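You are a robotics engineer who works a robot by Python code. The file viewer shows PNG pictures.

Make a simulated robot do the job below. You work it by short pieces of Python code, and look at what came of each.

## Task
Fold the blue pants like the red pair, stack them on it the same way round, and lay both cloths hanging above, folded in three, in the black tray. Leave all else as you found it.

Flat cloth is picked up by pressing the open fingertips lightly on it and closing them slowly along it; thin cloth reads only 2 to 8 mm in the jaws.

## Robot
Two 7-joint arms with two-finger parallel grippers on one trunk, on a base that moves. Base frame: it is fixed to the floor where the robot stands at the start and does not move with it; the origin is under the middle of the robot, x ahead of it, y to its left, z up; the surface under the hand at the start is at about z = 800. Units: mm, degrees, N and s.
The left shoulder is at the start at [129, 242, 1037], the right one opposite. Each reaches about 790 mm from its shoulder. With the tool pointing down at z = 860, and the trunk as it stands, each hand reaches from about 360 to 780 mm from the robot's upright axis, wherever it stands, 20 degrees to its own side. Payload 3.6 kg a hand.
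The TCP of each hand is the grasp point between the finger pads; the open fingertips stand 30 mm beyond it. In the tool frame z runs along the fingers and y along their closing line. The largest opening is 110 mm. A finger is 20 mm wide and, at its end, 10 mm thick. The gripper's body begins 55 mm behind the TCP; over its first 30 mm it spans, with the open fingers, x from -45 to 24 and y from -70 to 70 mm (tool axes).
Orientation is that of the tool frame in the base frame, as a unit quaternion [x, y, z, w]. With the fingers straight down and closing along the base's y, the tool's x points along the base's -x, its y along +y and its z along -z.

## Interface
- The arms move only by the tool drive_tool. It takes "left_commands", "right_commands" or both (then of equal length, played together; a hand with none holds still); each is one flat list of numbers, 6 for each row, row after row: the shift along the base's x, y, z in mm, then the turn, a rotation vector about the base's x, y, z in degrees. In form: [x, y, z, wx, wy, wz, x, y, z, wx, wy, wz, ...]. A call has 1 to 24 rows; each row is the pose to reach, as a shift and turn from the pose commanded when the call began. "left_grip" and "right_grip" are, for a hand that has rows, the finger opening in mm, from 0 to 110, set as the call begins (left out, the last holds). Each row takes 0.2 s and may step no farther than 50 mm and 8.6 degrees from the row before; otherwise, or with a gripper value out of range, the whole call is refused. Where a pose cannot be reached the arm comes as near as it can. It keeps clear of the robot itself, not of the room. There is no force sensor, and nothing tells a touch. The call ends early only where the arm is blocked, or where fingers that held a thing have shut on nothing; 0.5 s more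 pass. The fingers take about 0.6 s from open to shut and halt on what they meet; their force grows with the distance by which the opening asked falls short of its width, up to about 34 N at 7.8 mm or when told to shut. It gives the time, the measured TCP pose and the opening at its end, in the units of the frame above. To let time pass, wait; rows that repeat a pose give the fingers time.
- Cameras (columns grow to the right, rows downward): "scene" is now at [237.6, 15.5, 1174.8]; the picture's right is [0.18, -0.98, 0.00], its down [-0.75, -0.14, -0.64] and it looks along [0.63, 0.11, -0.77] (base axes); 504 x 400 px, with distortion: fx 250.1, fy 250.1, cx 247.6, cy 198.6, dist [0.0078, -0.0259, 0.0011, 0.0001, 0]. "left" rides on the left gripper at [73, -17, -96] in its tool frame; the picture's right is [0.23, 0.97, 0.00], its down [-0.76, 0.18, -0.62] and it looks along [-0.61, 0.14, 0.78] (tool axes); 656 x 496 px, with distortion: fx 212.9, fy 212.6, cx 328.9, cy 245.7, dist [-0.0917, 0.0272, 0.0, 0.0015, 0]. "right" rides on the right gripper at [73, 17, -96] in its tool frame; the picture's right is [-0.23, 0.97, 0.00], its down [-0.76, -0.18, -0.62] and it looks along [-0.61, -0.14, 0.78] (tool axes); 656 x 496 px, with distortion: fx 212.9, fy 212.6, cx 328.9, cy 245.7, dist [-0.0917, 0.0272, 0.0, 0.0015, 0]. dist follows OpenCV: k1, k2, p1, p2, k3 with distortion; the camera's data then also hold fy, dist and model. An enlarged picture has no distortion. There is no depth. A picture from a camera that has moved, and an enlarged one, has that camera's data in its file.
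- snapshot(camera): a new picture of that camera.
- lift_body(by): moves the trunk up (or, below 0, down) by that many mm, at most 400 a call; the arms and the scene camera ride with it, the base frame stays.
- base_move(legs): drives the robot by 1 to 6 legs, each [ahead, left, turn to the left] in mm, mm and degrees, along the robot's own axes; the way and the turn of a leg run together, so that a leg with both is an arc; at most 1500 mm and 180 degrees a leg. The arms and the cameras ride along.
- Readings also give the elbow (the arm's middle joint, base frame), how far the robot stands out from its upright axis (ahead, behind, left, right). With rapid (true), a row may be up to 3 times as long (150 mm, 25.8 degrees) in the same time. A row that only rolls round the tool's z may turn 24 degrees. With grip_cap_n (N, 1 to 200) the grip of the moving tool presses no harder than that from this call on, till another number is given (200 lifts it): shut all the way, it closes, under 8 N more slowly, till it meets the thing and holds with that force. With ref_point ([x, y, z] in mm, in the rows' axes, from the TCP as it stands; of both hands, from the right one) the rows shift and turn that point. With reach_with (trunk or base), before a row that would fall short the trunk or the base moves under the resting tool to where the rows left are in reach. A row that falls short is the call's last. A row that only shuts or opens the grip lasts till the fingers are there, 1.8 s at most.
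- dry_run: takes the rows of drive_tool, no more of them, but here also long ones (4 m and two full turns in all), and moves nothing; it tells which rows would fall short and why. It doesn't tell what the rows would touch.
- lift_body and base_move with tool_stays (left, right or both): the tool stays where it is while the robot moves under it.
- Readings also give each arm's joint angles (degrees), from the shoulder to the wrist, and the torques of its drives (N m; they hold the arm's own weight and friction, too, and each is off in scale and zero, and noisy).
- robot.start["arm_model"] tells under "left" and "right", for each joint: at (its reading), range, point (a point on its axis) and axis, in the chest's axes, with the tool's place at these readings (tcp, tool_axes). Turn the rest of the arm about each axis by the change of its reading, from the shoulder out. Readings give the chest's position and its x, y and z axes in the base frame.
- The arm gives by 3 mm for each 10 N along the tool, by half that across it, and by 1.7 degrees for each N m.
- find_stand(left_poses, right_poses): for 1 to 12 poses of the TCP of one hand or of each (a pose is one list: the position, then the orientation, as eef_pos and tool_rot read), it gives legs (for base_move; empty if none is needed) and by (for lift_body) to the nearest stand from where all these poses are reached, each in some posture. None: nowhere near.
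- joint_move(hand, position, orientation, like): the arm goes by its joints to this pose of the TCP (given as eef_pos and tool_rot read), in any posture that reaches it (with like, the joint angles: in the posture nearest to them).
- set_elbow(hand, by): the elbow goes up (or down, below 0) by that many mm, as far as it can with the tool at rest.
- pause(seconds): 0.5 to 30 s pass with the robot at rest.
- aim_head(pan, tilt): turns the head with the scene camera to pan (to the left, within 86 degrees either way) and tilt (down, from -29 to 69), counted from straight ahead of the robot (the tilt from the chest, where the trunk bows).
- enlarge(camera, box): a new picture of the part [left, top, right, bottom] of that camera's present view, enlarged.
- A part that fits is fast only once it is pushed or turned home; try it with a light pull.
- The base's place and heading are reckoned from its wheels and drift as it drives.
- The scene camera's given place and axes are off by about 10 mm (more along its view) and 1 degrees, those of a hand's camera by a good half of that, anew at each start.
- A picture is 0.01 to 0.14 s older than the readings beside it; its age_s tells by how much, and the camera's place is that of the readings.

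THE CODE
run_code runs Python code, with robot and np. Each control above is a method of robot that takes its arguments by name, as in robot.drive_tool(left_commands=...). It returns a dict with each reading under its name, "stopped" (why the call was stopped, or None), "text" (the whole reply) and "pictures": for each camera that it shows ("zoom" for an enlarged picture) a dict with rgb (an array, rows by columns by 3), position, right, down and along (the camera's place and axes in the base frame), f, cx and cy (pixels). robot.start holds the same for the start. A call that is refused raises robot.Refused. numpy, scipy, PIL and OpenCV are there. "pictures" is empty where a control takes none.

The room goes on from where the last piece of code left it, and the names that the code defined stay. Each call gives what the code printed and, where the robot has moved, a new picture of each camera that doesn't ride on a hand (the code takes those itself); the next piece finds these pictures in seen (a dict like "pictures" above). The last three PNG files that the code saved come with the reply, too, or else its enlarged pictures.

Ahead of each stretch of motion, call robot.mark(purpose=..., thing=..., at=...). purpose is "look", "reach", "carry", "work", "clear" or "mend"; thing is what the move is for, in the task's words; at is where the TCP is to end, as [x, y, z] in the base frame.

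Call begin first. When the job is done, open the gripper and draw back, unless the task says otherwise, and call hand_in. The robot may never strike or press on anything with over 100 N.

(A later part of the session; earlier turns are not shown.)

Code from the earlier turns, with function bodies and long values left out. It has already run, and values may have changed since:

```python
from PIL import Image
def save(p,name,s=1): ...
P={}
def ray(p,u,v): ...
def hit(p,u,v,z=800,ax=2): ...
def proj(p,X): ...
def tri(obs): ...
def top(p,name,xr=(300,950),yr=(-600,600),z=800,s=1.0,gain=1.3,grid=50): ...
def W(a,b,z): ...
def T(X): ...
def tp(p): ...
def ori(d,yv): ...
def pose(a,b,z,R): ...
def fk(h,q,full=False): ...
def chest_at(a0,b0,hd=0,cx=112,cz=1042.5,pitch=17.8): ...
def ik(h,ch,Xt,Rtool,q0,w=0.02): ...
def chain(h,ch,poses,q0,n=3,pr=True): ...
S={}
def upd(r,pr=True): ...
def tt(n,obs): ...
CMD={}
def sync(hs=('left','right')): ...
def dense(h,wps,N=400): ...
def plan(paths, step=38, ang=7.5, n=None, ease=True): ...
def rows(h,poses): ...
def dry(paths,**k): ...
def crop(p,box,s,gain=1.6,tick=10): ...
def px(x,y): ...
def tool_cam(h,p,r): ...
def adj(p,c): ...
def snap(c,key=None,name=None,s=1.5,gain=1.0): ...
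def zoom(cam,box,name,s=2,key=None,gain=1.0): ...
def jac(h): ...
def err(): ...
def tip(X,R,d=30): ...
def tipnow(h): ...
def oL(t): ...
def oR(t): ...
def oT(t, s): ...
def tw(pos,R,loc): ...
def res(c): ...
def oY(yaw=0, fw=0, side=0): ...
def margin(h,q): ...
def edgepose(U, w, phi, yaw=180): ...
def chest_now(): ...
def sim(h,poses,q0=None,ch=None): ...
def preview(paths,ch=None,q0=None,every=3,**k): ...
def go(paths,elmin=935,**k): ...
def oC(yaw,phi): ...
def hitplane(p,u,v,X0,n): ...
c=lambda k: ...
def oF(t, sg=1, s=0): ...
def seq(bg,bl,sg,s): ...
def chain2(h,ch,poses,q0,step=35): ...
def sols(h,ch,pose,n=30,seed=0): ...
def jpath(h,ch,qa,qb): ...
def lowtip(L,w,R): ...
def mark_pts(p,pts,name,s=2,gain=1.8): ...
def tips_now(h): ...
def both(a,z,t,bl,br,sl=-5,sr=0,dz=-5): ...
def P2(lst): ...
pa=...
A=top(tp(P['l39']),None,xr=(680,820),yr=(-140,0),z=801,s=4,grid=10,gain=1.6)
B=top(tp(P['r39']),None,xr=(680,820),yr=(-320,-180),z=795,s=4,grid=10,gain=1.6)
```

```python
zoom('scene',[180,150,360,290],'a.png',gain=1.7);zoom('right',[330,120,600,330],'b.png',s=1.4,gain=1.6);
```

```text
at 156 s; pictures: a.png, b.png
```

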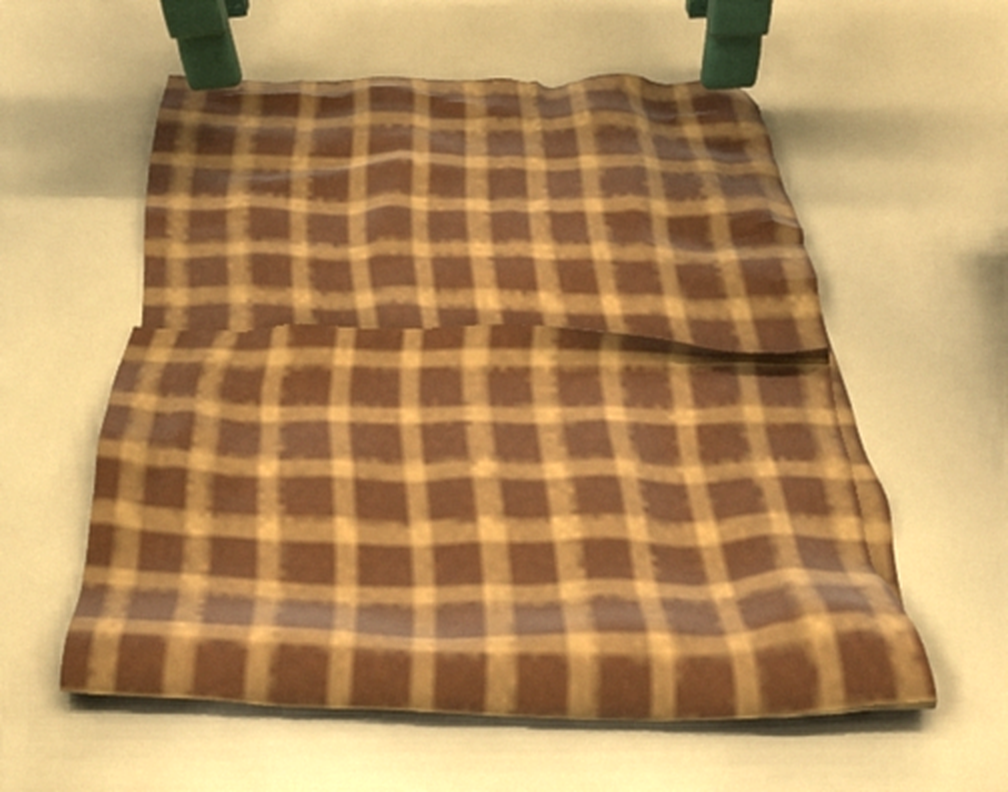

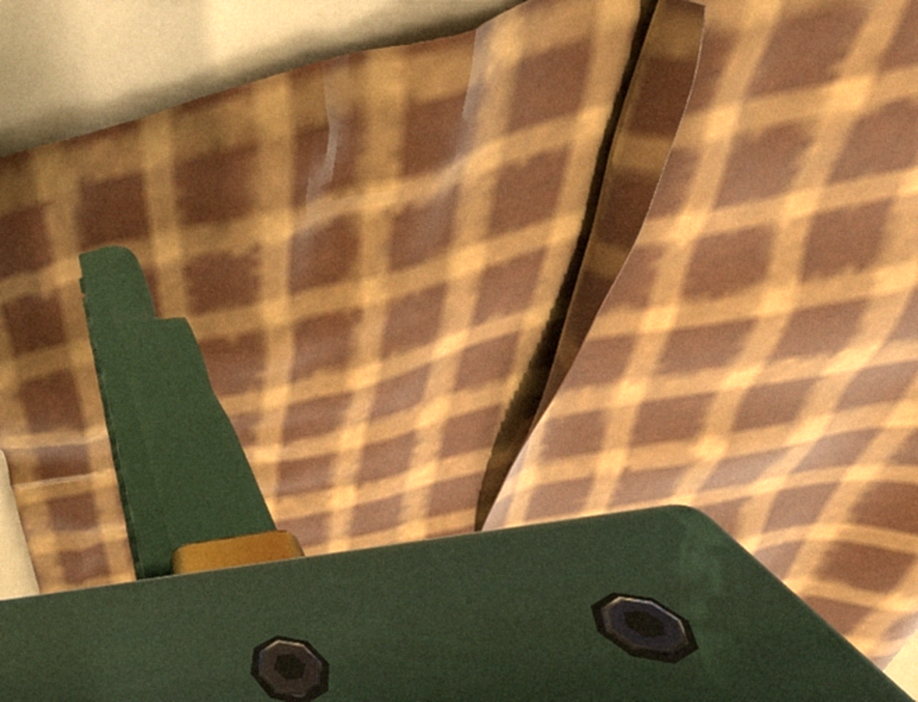

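```python
def pinch(aL,aR,zl,zr,bl,br,t=0,sl=-3,sr=-1): return {'left':[tip([aL,bl,zl],oF(t,1,sl))],'right':[tip([aR,br,zr],oF(t,-1,sr))]}
go(pinch(749.5,749.5,798.5,793,-64,-261),step=12)
err()
zoom('left',[240,140,430,280],'a.png',s=1.4,gain=1.6);zoom('right',[230,140,420,280],'b.png',s=1.4,gain=1.6);
```

```text
t 157.9 stopped: None base [  63.2 -105.9] 0.0 chest [ 174.2 -111.7 1042.8] pitch 17.7
  left [749.2 -61.7 832. ] z [-0.01, -0.05, -1.0] y [1.0, -0.0, -0.01] grip 33.8 q [102.0, -0.0, -79.0, 38.0, 117.0, -111.0, -16.0] el [ 504.  100. 1014.]
  right [ 748.7 -261.3  824.6] z [-0.0, -0.02, -1.0] y [-1.0, 0.0, 0.0] grip 33.8 q [105.0, 15.0, -88.0, 52.0, 121.0, -109.0, -18.0] el [ 502. -407. 1021.]
left meas-cmd [-0.3  0.7  3.5] tq [14.28, -1.23, 2.57, -0.07, 0.02, -0.07, 0.02] Jz [0.56, -0.02, 0.19, 0.06, 0.01, 0.01, -0.0]
right meas-cmd [-0.8 -0.8  1.6] tq [16.66, -1.6, 5.51, -0.67, -0.07, -0.07, -0.08] Jz [0.56, -0.0, 0.23, 0.01, -0.0, -0.0, -0.0]
at 158 s; pictures: scene, a.png, b.png
```

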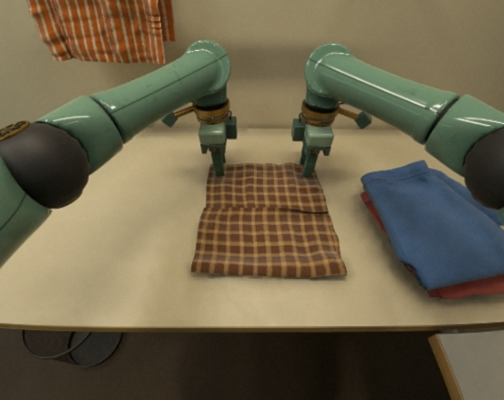

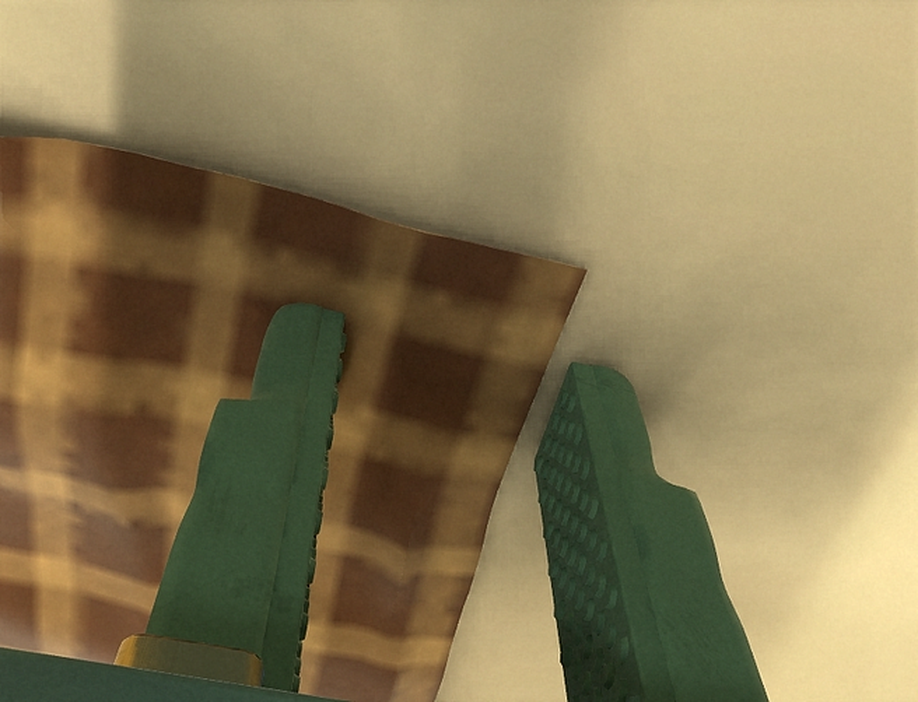

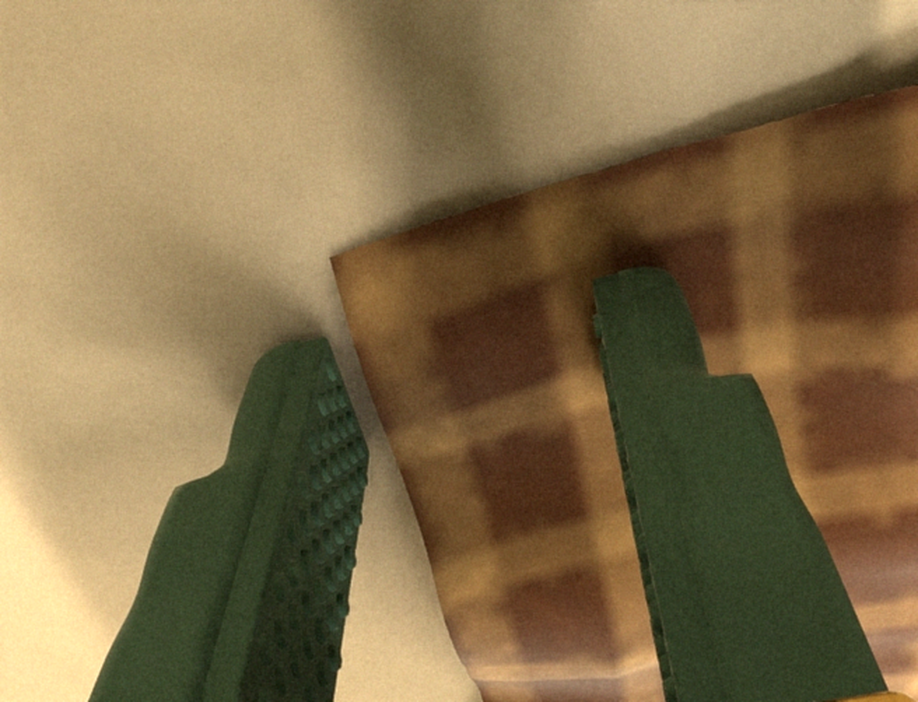

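```python
robot.mark(purpose='work',thing='brown checked cloth: fold the far third',at=list(W(495,-162,838)))
go(pinch(736,736,799.3,792.3,-64,-261,t=-2),n=3,hold=2,grip={'left':0,'right':0},check=False,extra={'grip_cap_n':30})
err()
zoom('left',[240,140,430,280],'a.png',s=1.4,gain=1.6);zoom('right',[230,140,420,280],'b.png',s=1.4,gain=1.6);
```

```text
t 159.0 stopped: None base [  63.2 -106. ] 0.0 chest [ 174.6 -111.8 1042.5] pitch 17.8
  left [737.1 -62.2 831.9] z [-0.03, -0.05, -1.0] y [1.0, -0.0, -0.03] grip 1.8 q [102.0, 2.0, -79.0, 43.0, 119.0, -114.0, -12.0] el [ 505.  112. 1011.]
  right [ 737.  -260.8  824.5] z [-0.04, -0.01, -1.0] y [-1.0, 0.0, 0.04] grip 1.8 q [105.0, 17.0, -88.0, 55.0, 124.0, -111.0, -15.0] el [ 500. -414. 1021.]
left meas-cmd [0.  0.3 2.7] tq [14.46, -0.94, 3.24, -0.2, 0.18, -0.32, -0.03] Jz [0.54, -0.02, 0.21, 0.06, 0.01, 0.01, -0.0]
right meas-cmd [-0.1 -0.3  2.2] tq [15.77, -0.96, 5.41, -0.2, 0.11, -0.31, -0.06] Jz [0.54, -0.01, 0.24, 0.01, 0.0, -0.0, -0.0]
at 159 s; pictures: scene, a.png, b.png
```

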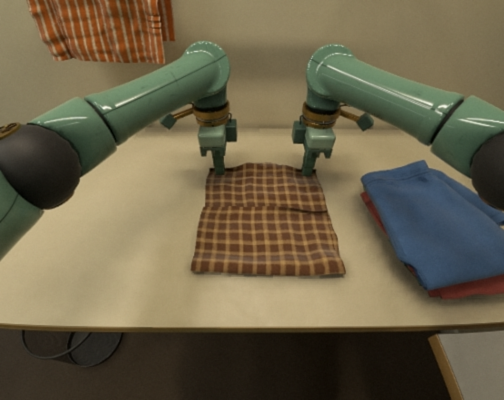

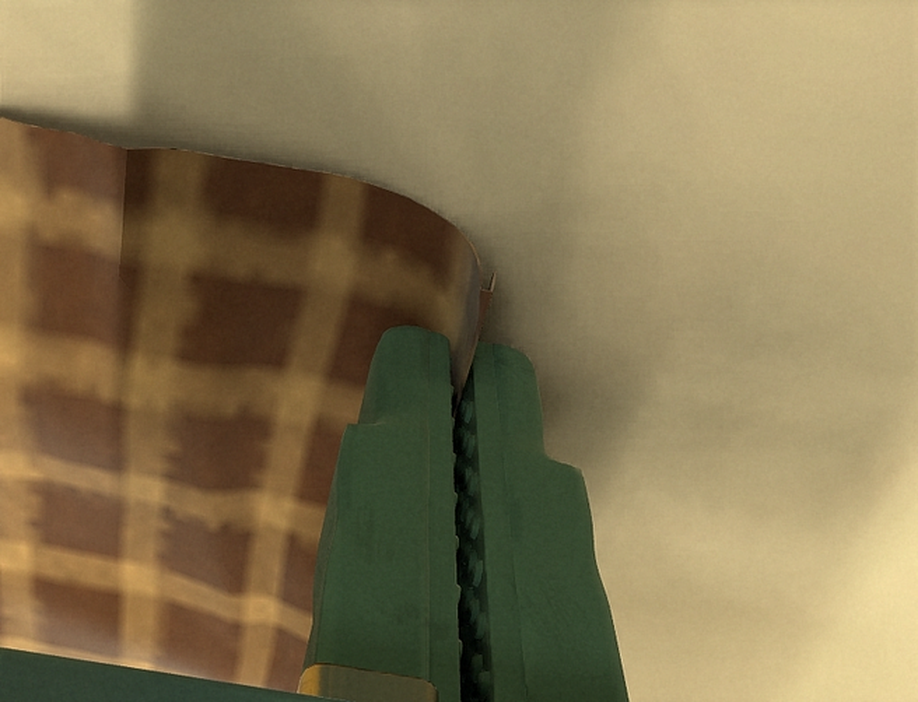

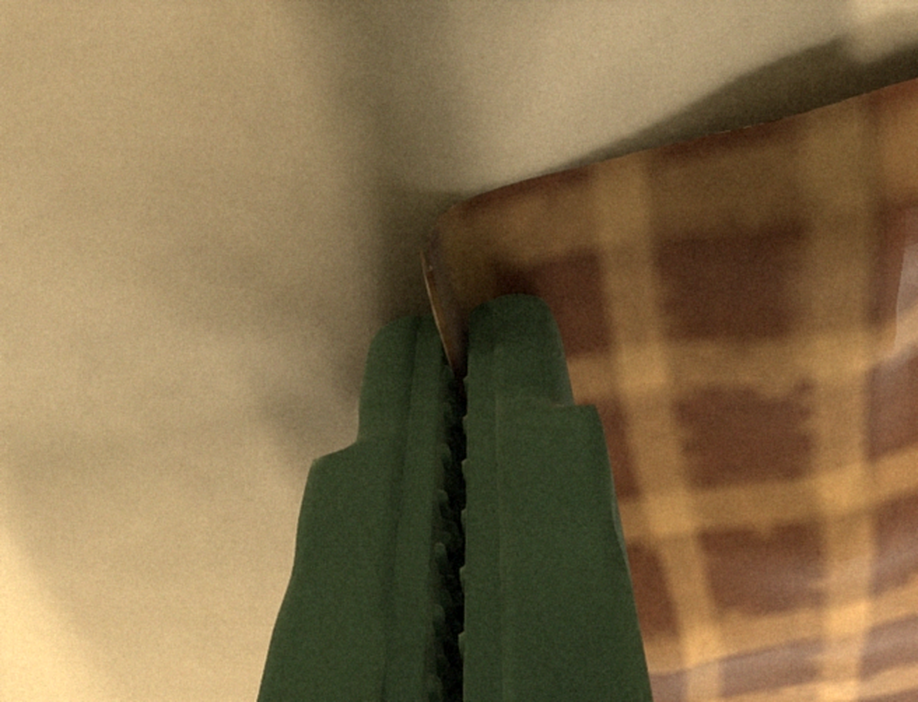

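```python
pa=P2([(724,836,0,-63,-261,-3,-1),(682,884,6,-62,-261,-3,-2),(620,902,14,-61,-262,-3,-3),(562,880,22,-61,-262,-3,-4),(527,842,28,-61,-262,-3,-5),(515,813,30,-61,-262,-3,-5)])
preview(pa,every=4,step=25)
go(pa,step=25)
snap('left','l40','b.png');snap('right','r40','c.png');snap('scene','s40','a.png',2);
```

```text
left 4 [698. -61. 900.] err 0 [ 108.   13.  -80.   69.  124. -116.    5.] el [ 504.  170. 1045.] wr [ 685.  -51. 1089.]
  left 8 [612. -59. 931.] err 0 [ 114.   23.  -83.  103.  121. -113.   26.] el [ 489.  226. 1071.] wr [ 565.  -49. 1115.]
  left 12 [529. -59. 890.] err 0 [ 113.   25.  -90.  129.  107. -112.   49.] el [ 486.  238. 1064.] wr [ 449.  -49. 1061.]
  left 15 [500. -59. 839.] err 0 [ 108.   23.  -98.  136.   94. -115.   61.] el [ 491.  225. 1033.] wr [ 405.  -50. 1003.]
  right 4 [ 700. -260.  895.] err 0 [ 113.   25.  -90.   77.  127. -113.   -2.] el [ 486. -461. 1064.] wr [ 688. -255. 1085.]
  right 8 [ 614. -260.  926.] err 0 [ 120.   37.  -92.  109.  123. -111.   18.] el [ 454. -517. 1093.] wr [ 568. -251. 1110.]
  right 12 [ 531. -260.  885.] err 0 [ 119.   40.  -98.  136.  107. -110.   43.] el [ 445. -533. 1085.] wr [ 451. -245. 1056.]
  right 15 [ 502. -259.  834.] err 8 [ 119.   35. -110.  141.   94. -108.   55.] el [ 460. -512. 1078.] wr [ 417. -236.  999.]
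t 162.5 stopped: None base [  63.2 -106. ] 0.0 chest [ 175.  -111.5 1042.3] pitch 17.8
  left [499.8 -59.4 838.9] z [0.5, -0.05, -0.87] y [0.87, 0.0, 0.5] grip 1.8 q [109.0, 23.0, -99.0, 136.0, 94.0, -113.0, 61.0] el [ 492.  225. 1040.]
  right [ 501.4 -259.8  834.3] z [0.49, -0.09, -0.87] y [-0.87, 0.0, -0.5] grip 1.8 q [114.0, 38.0, -106.0, 144.0, 94.0, -113.0, 57.0] el [ 457. -522. 1059.]
at 162 s; pictures: scene, b.png, c.png, a.png
```

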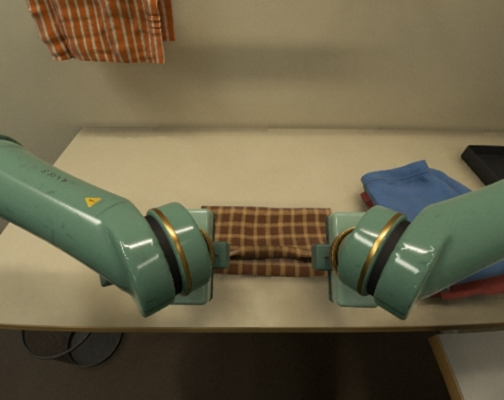

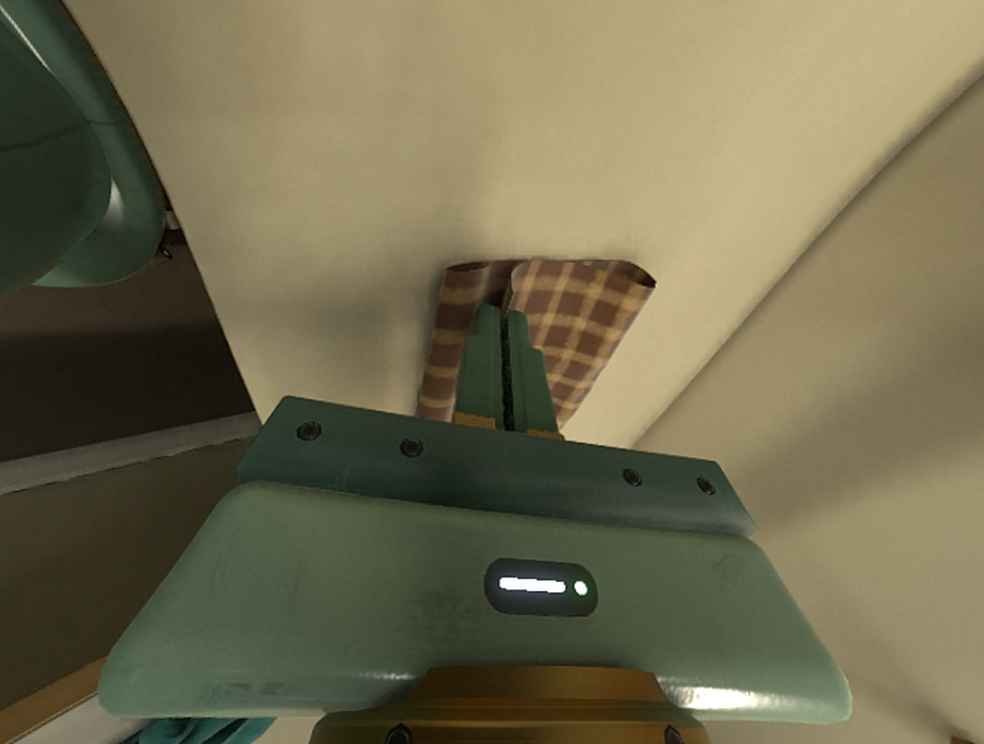

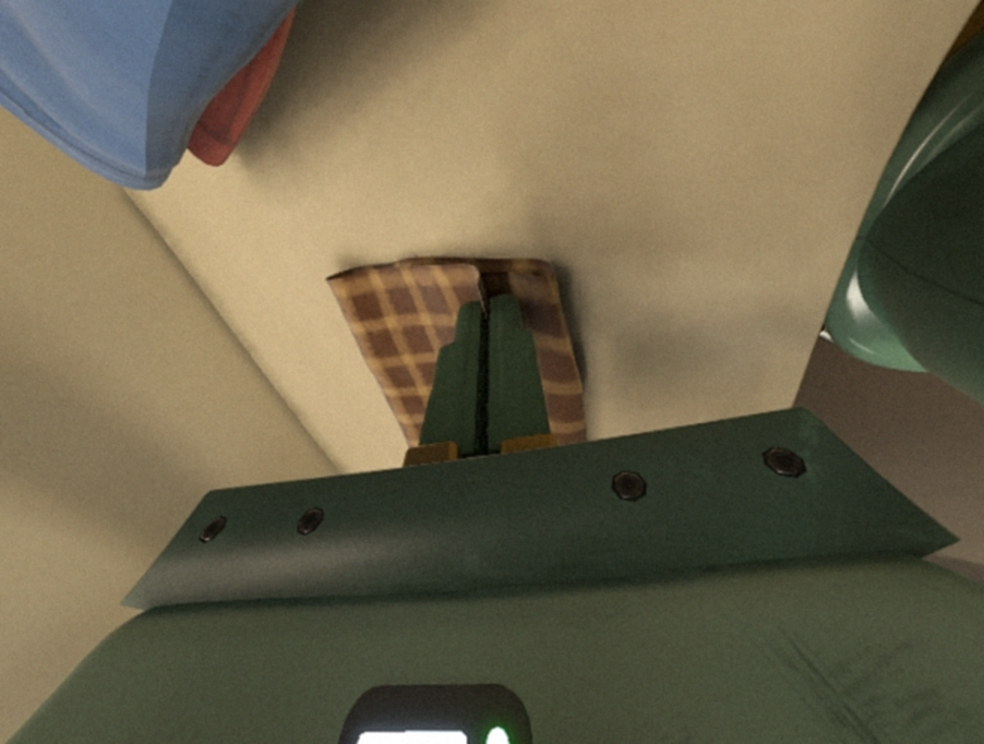

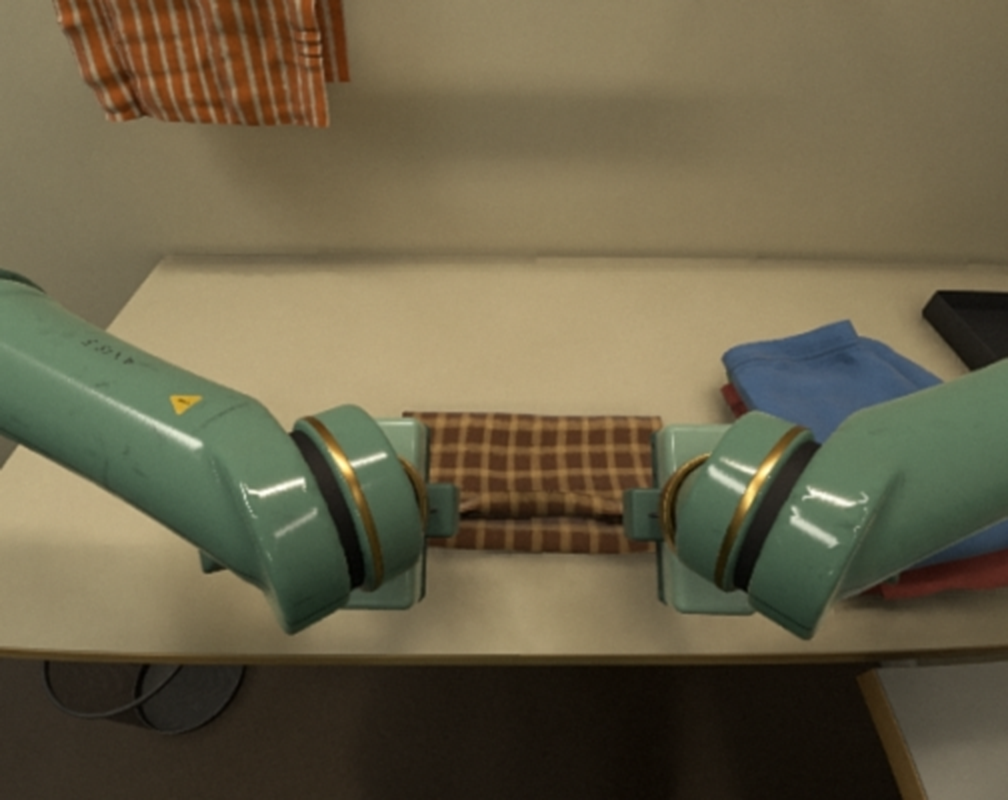

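```python
import inspect
print(tipnow('left'), tipnow('right'))
print(CMD)
print(S.keys())
p=snap('scene','s_now','s_now.png',2,1.3)
p=snap('left','l_now','l_now.png',1.5,1.3)
p=snap('right','r_now','r_now.png',1.5,1.3)
```

```text
[515. -61. 813.] [ 517. -262.  808.]
{'left': (array([500. , -59.4, 838.9]), Rotation.from_matrix(array([[-0.1,  0.9,  0.5],
                            [ 1. ,  0.1,  0. ],
                            [-0. ,  0.5, -0.9]]))), 'right': (array([ 502.1, -259.4,  833.9]), Rotation.from_matrix(array([[ 0.1, -0.9,  0.5],
                            [-1. , -0.1, -0. ],
                            [ 0.1, -0.5, -0.9]])))}
dict_keys(['stopped', 'text', 'time', 'left_eef_pos', 'left_tool_rot', 'left_grip_width', 'left_joint angles', 'left_joint torques', 'left_elbow', 'right_eef_pos', 'right_tool_rot', 'right_grip_width', 'right_joint angles', 'right_joint torques', 'right_elbow', 'trunk travel left (down, up)', 'robot x, y, heading', 'stands out', 'chest position', 'chest axes', 'head pan, tilt', "left joints allow a turn about the tool's z of", "right joints allow a turn about the tool's z of", 'left hand out of reach, approached as far as the arm can'])
at 162 s; pictures: s_now.png, l_now.png, r_now.png
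```

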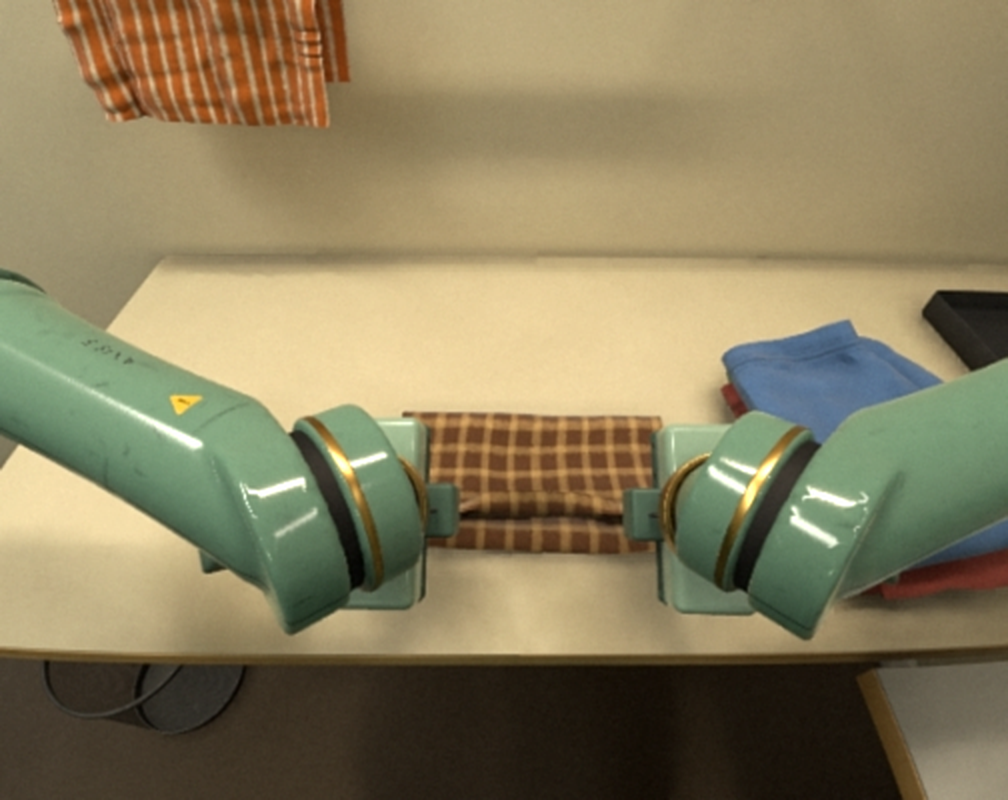

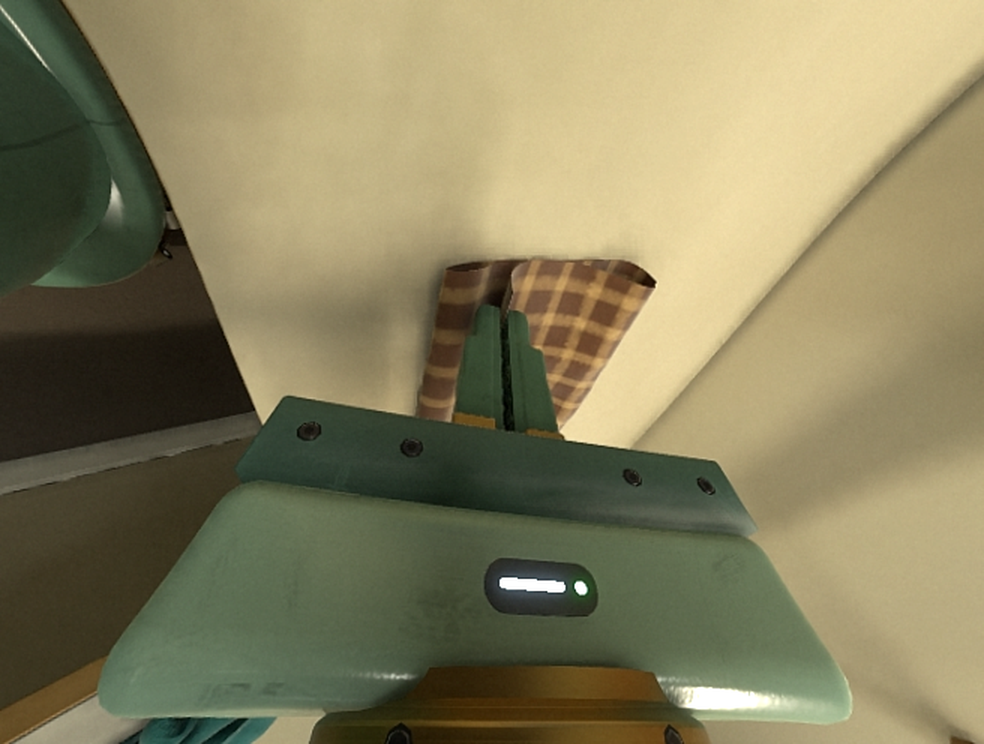

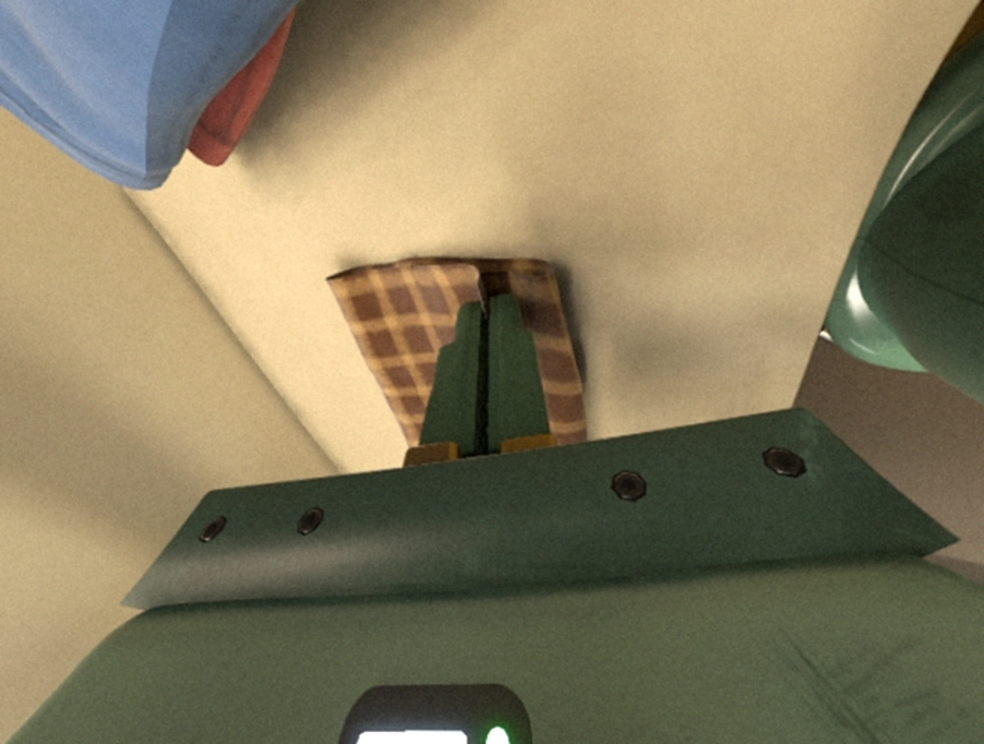

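```python
zoom('left',[280,150,450,280],'lz.png',2,'lz',1.3)
zoom('right',[210,150,400,295],'rz.png',2,'rz',1.3)
zoom('scene',[190,190,350,290],'sz.png',2,'sz',1.3)
print(err())
print(S['left_elbow'],S['right_elbow'],S['left_joint angles'],S['right_joint angles'])
```

```text
left meas-cmd [-0.2  0.1 -0. ] tq [11.52, -0.58, 5.96, -0.75, -0.33, -0.3, -0.05] Jz [0.31, 0.0, 0.29, 0.01, -0.09, -0.07, -0.0]
right meas-cmd [-0.7 -0.4  0.4] tq [10.0, -1.28, 6.65, -0.24, -0.39, -0.39, -0.11] Jz [0.31, 0.01, 0.26, 0.01, -0.08, -0.07, 0.0]
None
[447.2, 305.0, 1040.1] [538.1, -437.8, 1059.1] [109.2, 22.9, -98.7, 136.1, 93.7, -113.4, 61.1] [114.5, 37.7, -106.2, 143.7, 93.6, -113.1, 56.6]
at 162 s; pictures: lz.png, rz.png, sz.png
```

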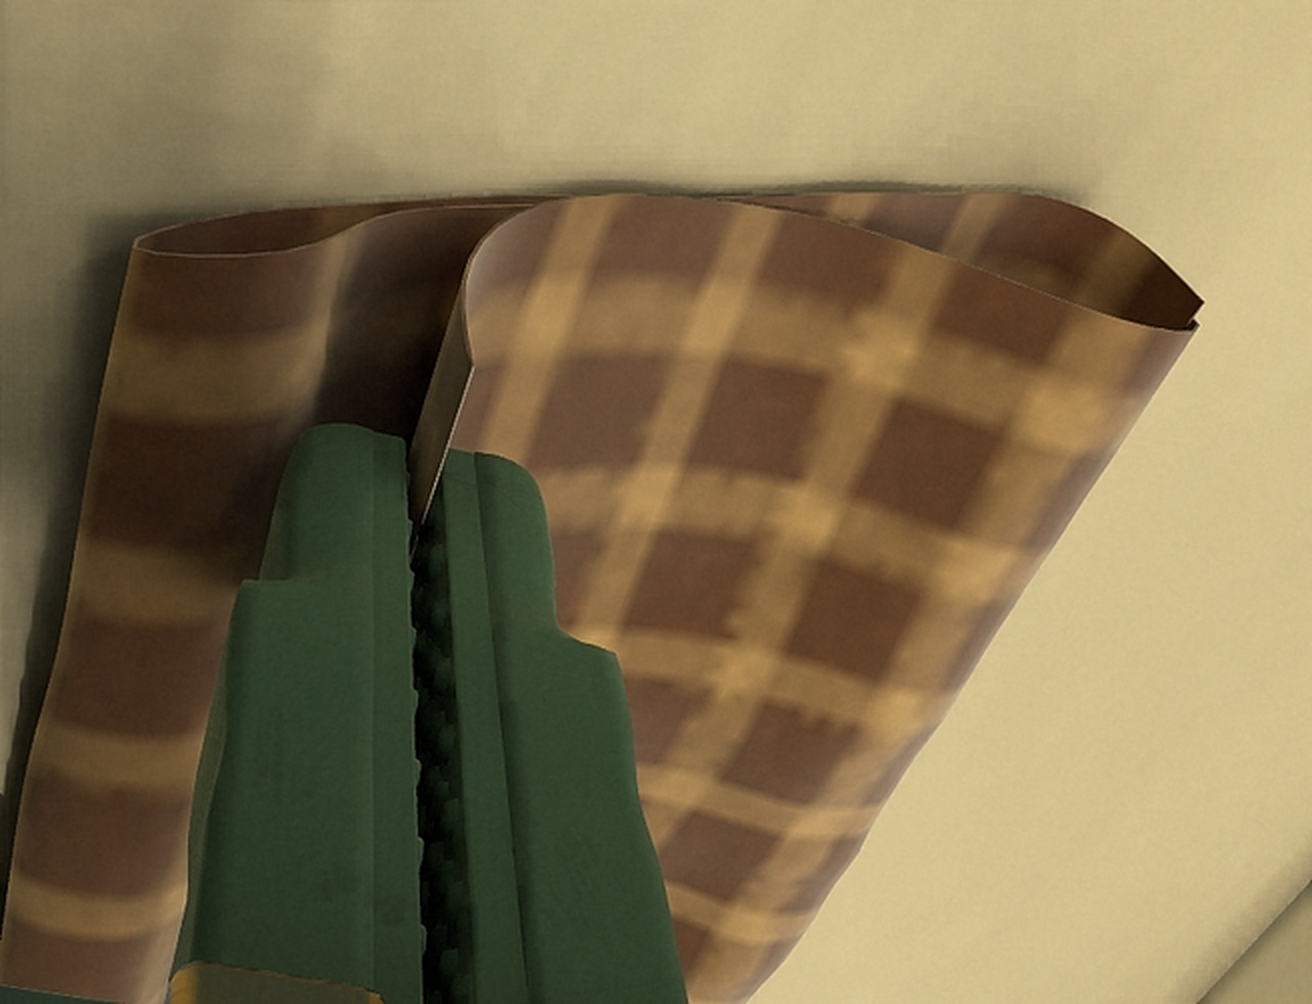

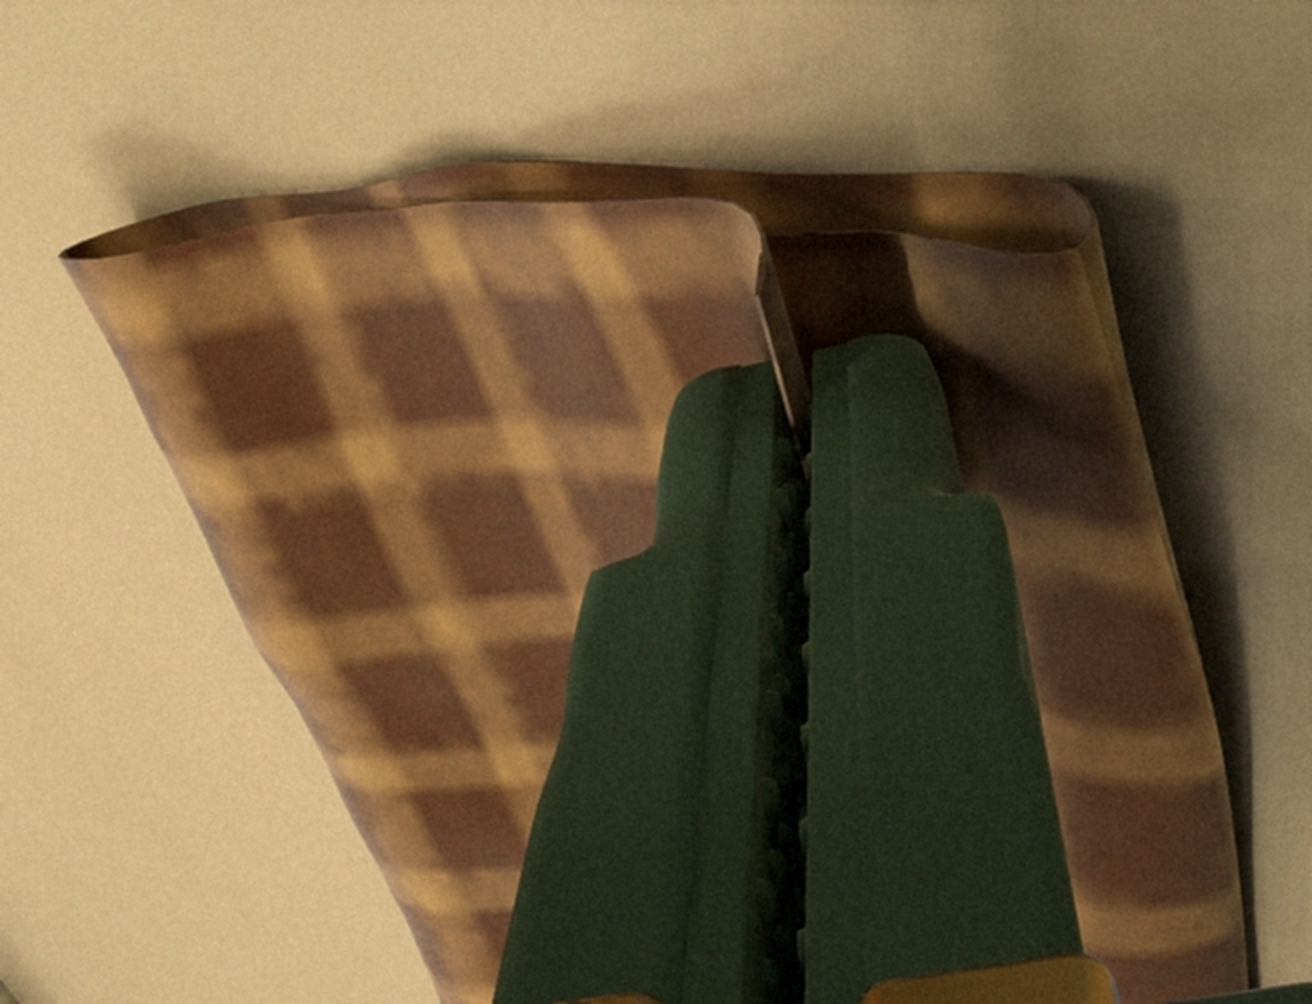

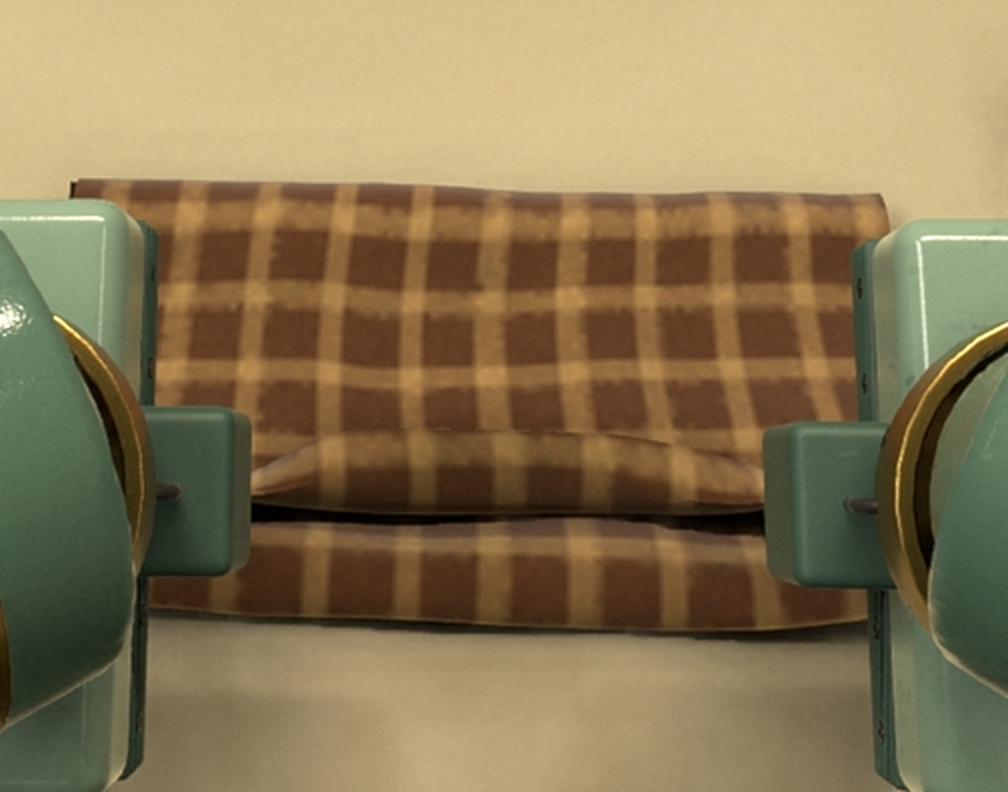

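```python
robot.mark(purpose='work',thing='brown checked cloth: let go of the hem and lay it flat',at=list(W(495,-61,843)))
L=[both(509,815,20,-61,-262,-3,-5),both(498,814,8,-61,-262,-3,-5)]
pth=P2([(509,815,20,-61,-262,-3,-5),(498,814,8,-61,-262,-3,-5)])
print(pth)
print(dry(pth))
```

```text
{'left': [(array([498.8, -59.4, 843.2]), Rotation.from_matrix(array([[-0.2,  0.9,  0.3],
                            [ 1. ,  0.2,  0. ],
                            [-0. ,  0.3, -0.9]]))), (array([493.8, -59.4, 843.7]), Rotation.from_matrix(array([[-0.2,  1. ,  0.1],
                            [ 1. ,  0.2, -0. ],
                            [-0.1,  0.1, -1. ]])))], 'right': [(array([ 500.8, -259.4,  838.1]), Rotation.from_matrix(array([[ 0.1, -0.9,  0.4],
                            [-1. , -0.2, -0. ],
                            [ 0.1, -0.3, -0.9]]))), (array([ 495.8, -259.4,  838.6]), Rotation.from_matrix(array([[ 0.2, -1. ,  0.2],
                            [-1. , -0.2, -0.1],
                            [ 0.1, -0.1, -1. ]])))]}
4 rows: every row is in reach
None
at 162 s; pictures: scene
```

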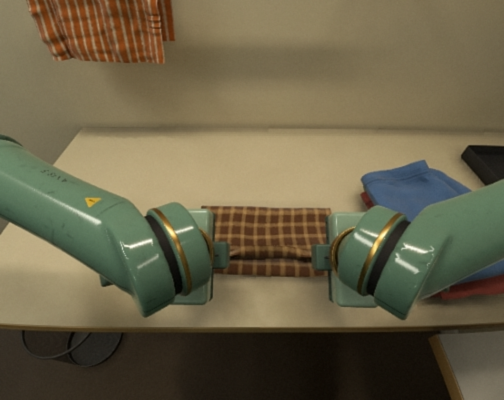

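```python
r=go(P2([(511,814,14,-61,-262,-3,-5)]))
r=go(P2([(496,814,6,-61,-262,-3,-5)]),grip={'left':28,'right':28})
print(err())
zoom('left',[280,150,450,280],'lz.png',2,'lz',1.3)
zoom('right',[210,150,400,295],'rz.png',2,'rz',1.3)
zoom('scene',[190,190,350,290],'sz.png',2,'sz',1.3)
```

```text
t 163.8 stopped: None base [  63.2 -106. ] 0.0 chest [ 175.3 -111.3 1041.8] pitch 17.9
  left [503.4 -59.2 843.2] z [0.24, -0.05, -0.97] y [0.97, -0.0, 0.25] grip 1.8 q [108.0, 26.0, -92.0, 128.0, 109.0, -108.0, 46.0] el [ 488.  238. 1035.]
  right [ 505.2 -259.3  838.3] z [0.24, -0.08, -0.97] y [-0.97, 0.0, -0.24] grip 1.8 q [115.0, 40.0, -101.0, 134.0, 110.0, -106.0, 40.0] el [ 451. -530. 1064.]
t 164.6 stopped: None base [  63.2 -106. ] 0.0 chest [ 175.2 -111.4 1041.8] pitch 17.8
  left [493.2 -59.  843.6] z [0.1, -0.05, -0.99] y [0.99, -0.0, 0.1] grip 27.8 q [108.0, 26.0, -90.0, 124.0, 117.0, -106.0, 42.0] el [ 487.  239. 1035.]
  right [ 494.6 -259.7  838.9] z [0.1, -0.08, -0.99] y [-1.0, 0.0, -0.1] grip 27.8 q [116.0, 40.0, -100.0, 131.0, 119.0, -106.0, 35.0] el [ 450. -529. 1066.]
left meas-cmd [ 0.3  0.4 -0.2] tq [12.21, -0.23, 6.49, -1.0, 0.01, -0.01, -0.05] Jz [0.3, -0.0, 0.3, 0.0, -0.02, -0.01, -0.0]
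right meas-cmd [-0.3 -0.4  0.2] tq [11.01, -1.41, 7.48, -0.67, -0.09, -0.13, -0.17] Jz [0.3, 0.01, 0.26, -0.01, -0.02, -0.02, 0.0]
None
at 165 s; pictures: scene, lz.png, rz.png, sz.png
```

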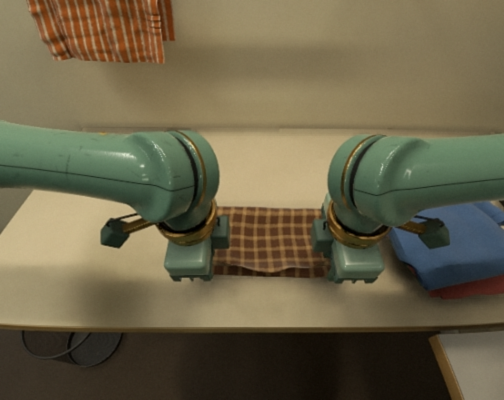

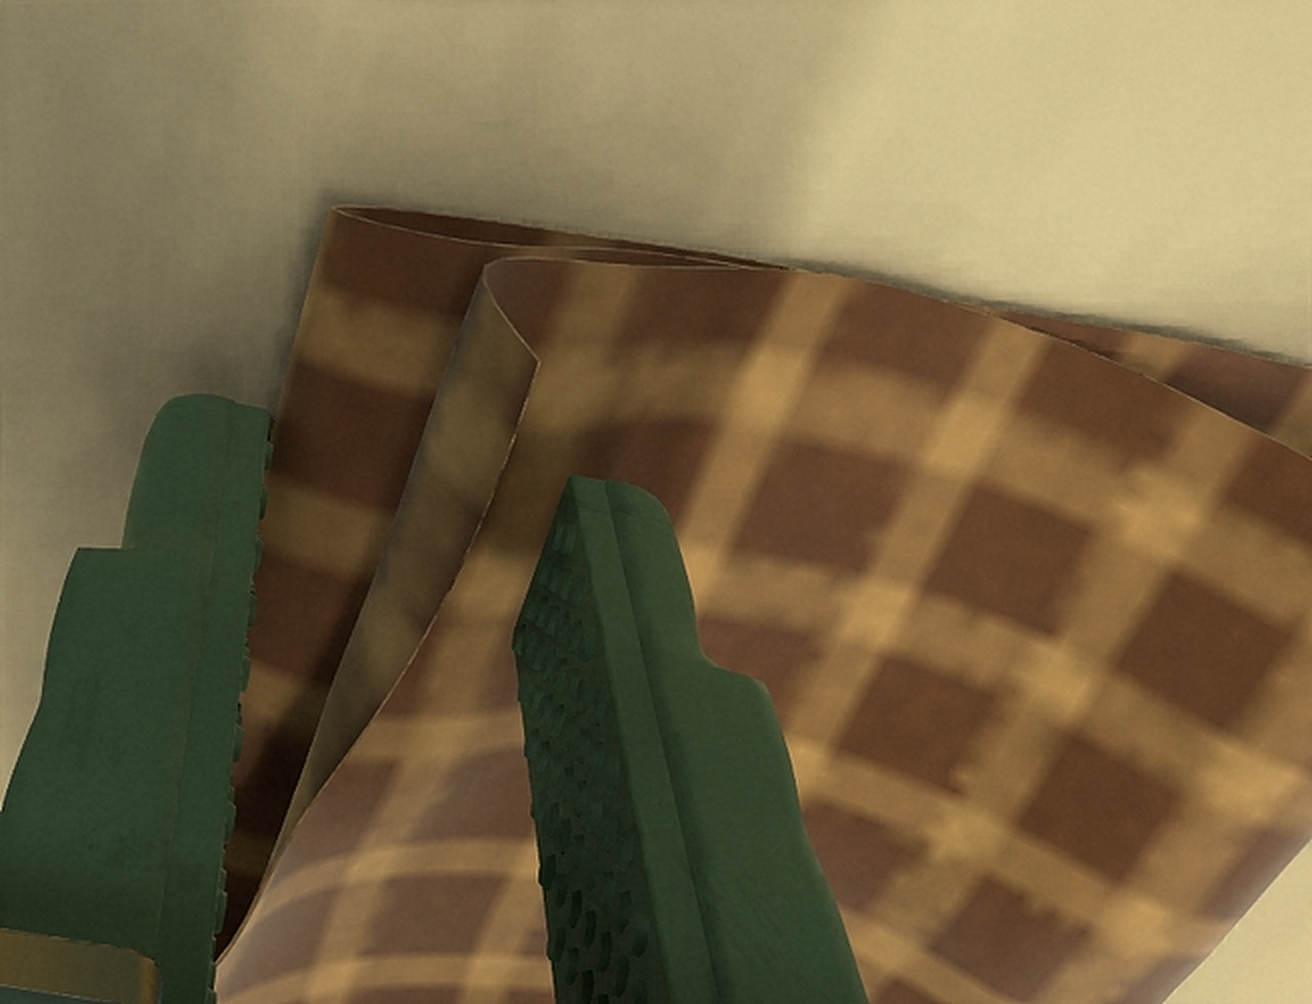

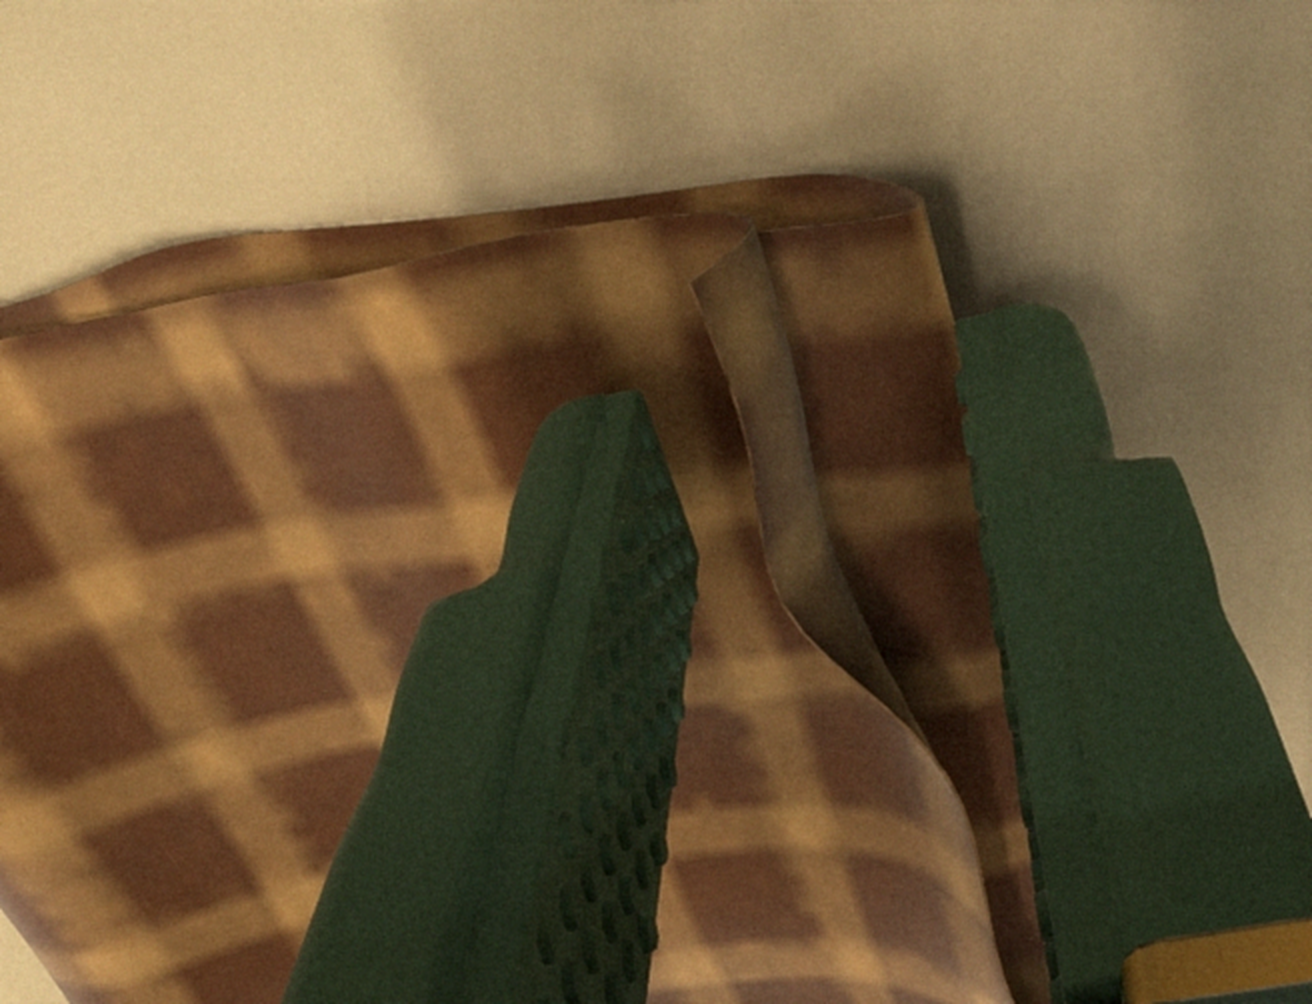

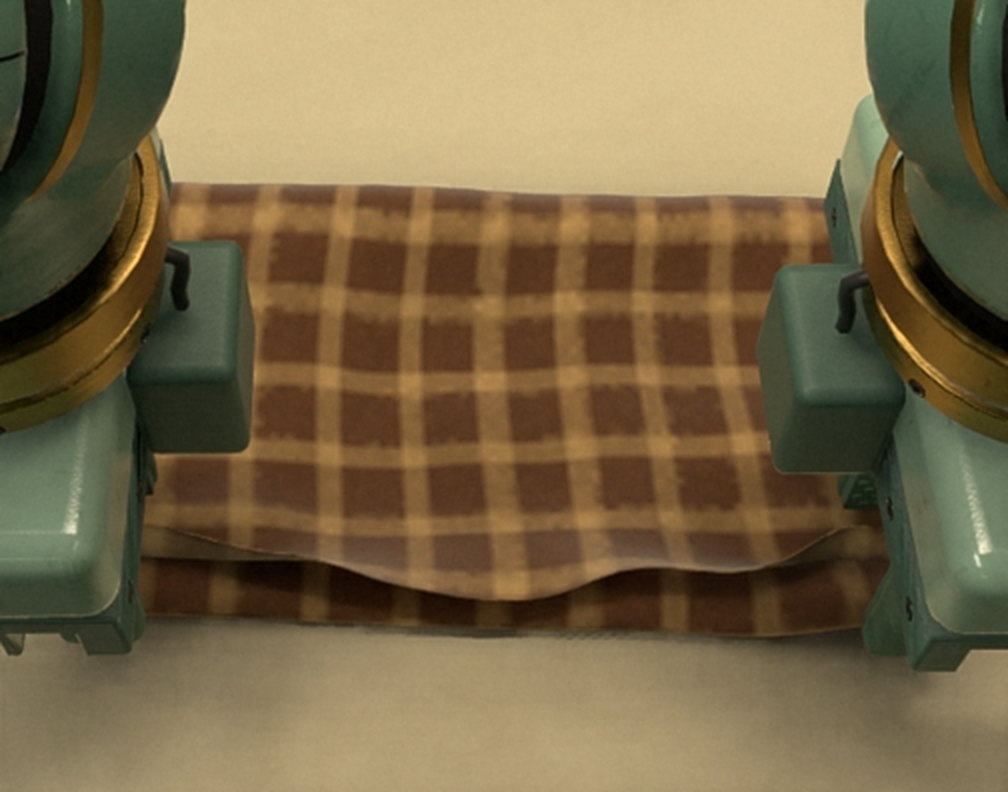

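```python
pth=P2([(494,808,2,-61,-262,-2,-4),(480,807,0,-61,-262,-2,-4),(466,807,0,-61,-262,-2,-4),(458,815,0,-61,-262,-2,-4)])
print(dry(pth))
r=go(pth,step=14)
print(err())
zoom('left',[280,150,480,300],'lz.png',2,'lz',1.3)
zoom('right',[180,150,380,300],'rz.png',2,'rz',1.3)
zoom('scene',[190,190,350,290],'sz.png',2,'sz',1.3)
```

```text
2 rows: every row is in reach
None
t 166.0 stopped: None base [  63.2 -106. ] 0.0 chest [ 175.2 -111.4 1041.8] pitch 17.8
  left [457.5 -58.7 844.9] z [-0.0, -0.04, -1.0] y [1.0, -0.0, -0.0] grip 27.8 q [109.0, 25.0, -91.0, 127.0, 123.0, -105.0, 45.0] el [ 489.  236. 1042.]
  right [ 459.3 -260.1  840.5] z [0.0, -0.07, -1.0] y [-1.0, 0.0, -0.0] grip 27.8 q [117.0, 40.0, -100.0, 135.0, 124.0, -104.0, 37.0] el [ 448. -533. 1070.]
left meas-cmd [-0.5  1.2 -0.1] tq [12.21, -0.96, 6.24, -0.95, 0.1, 0.0, -0.03] Jz [0.26, 0.0, 0.28, -0.0, -0.0, 0.0, -0.0]
right meas-cmd [-0.7 -0.2  0.6] tq [11.23, -0.59, 6.88, -0.88, 0.05, -0.2, -0.06] Jz [0.27, 0.01, 0.24, -0.01, 0.0, -0.01, 0.0]
None
at 166 s; pictures: scene, lz.png, rz.png, sz.png
```

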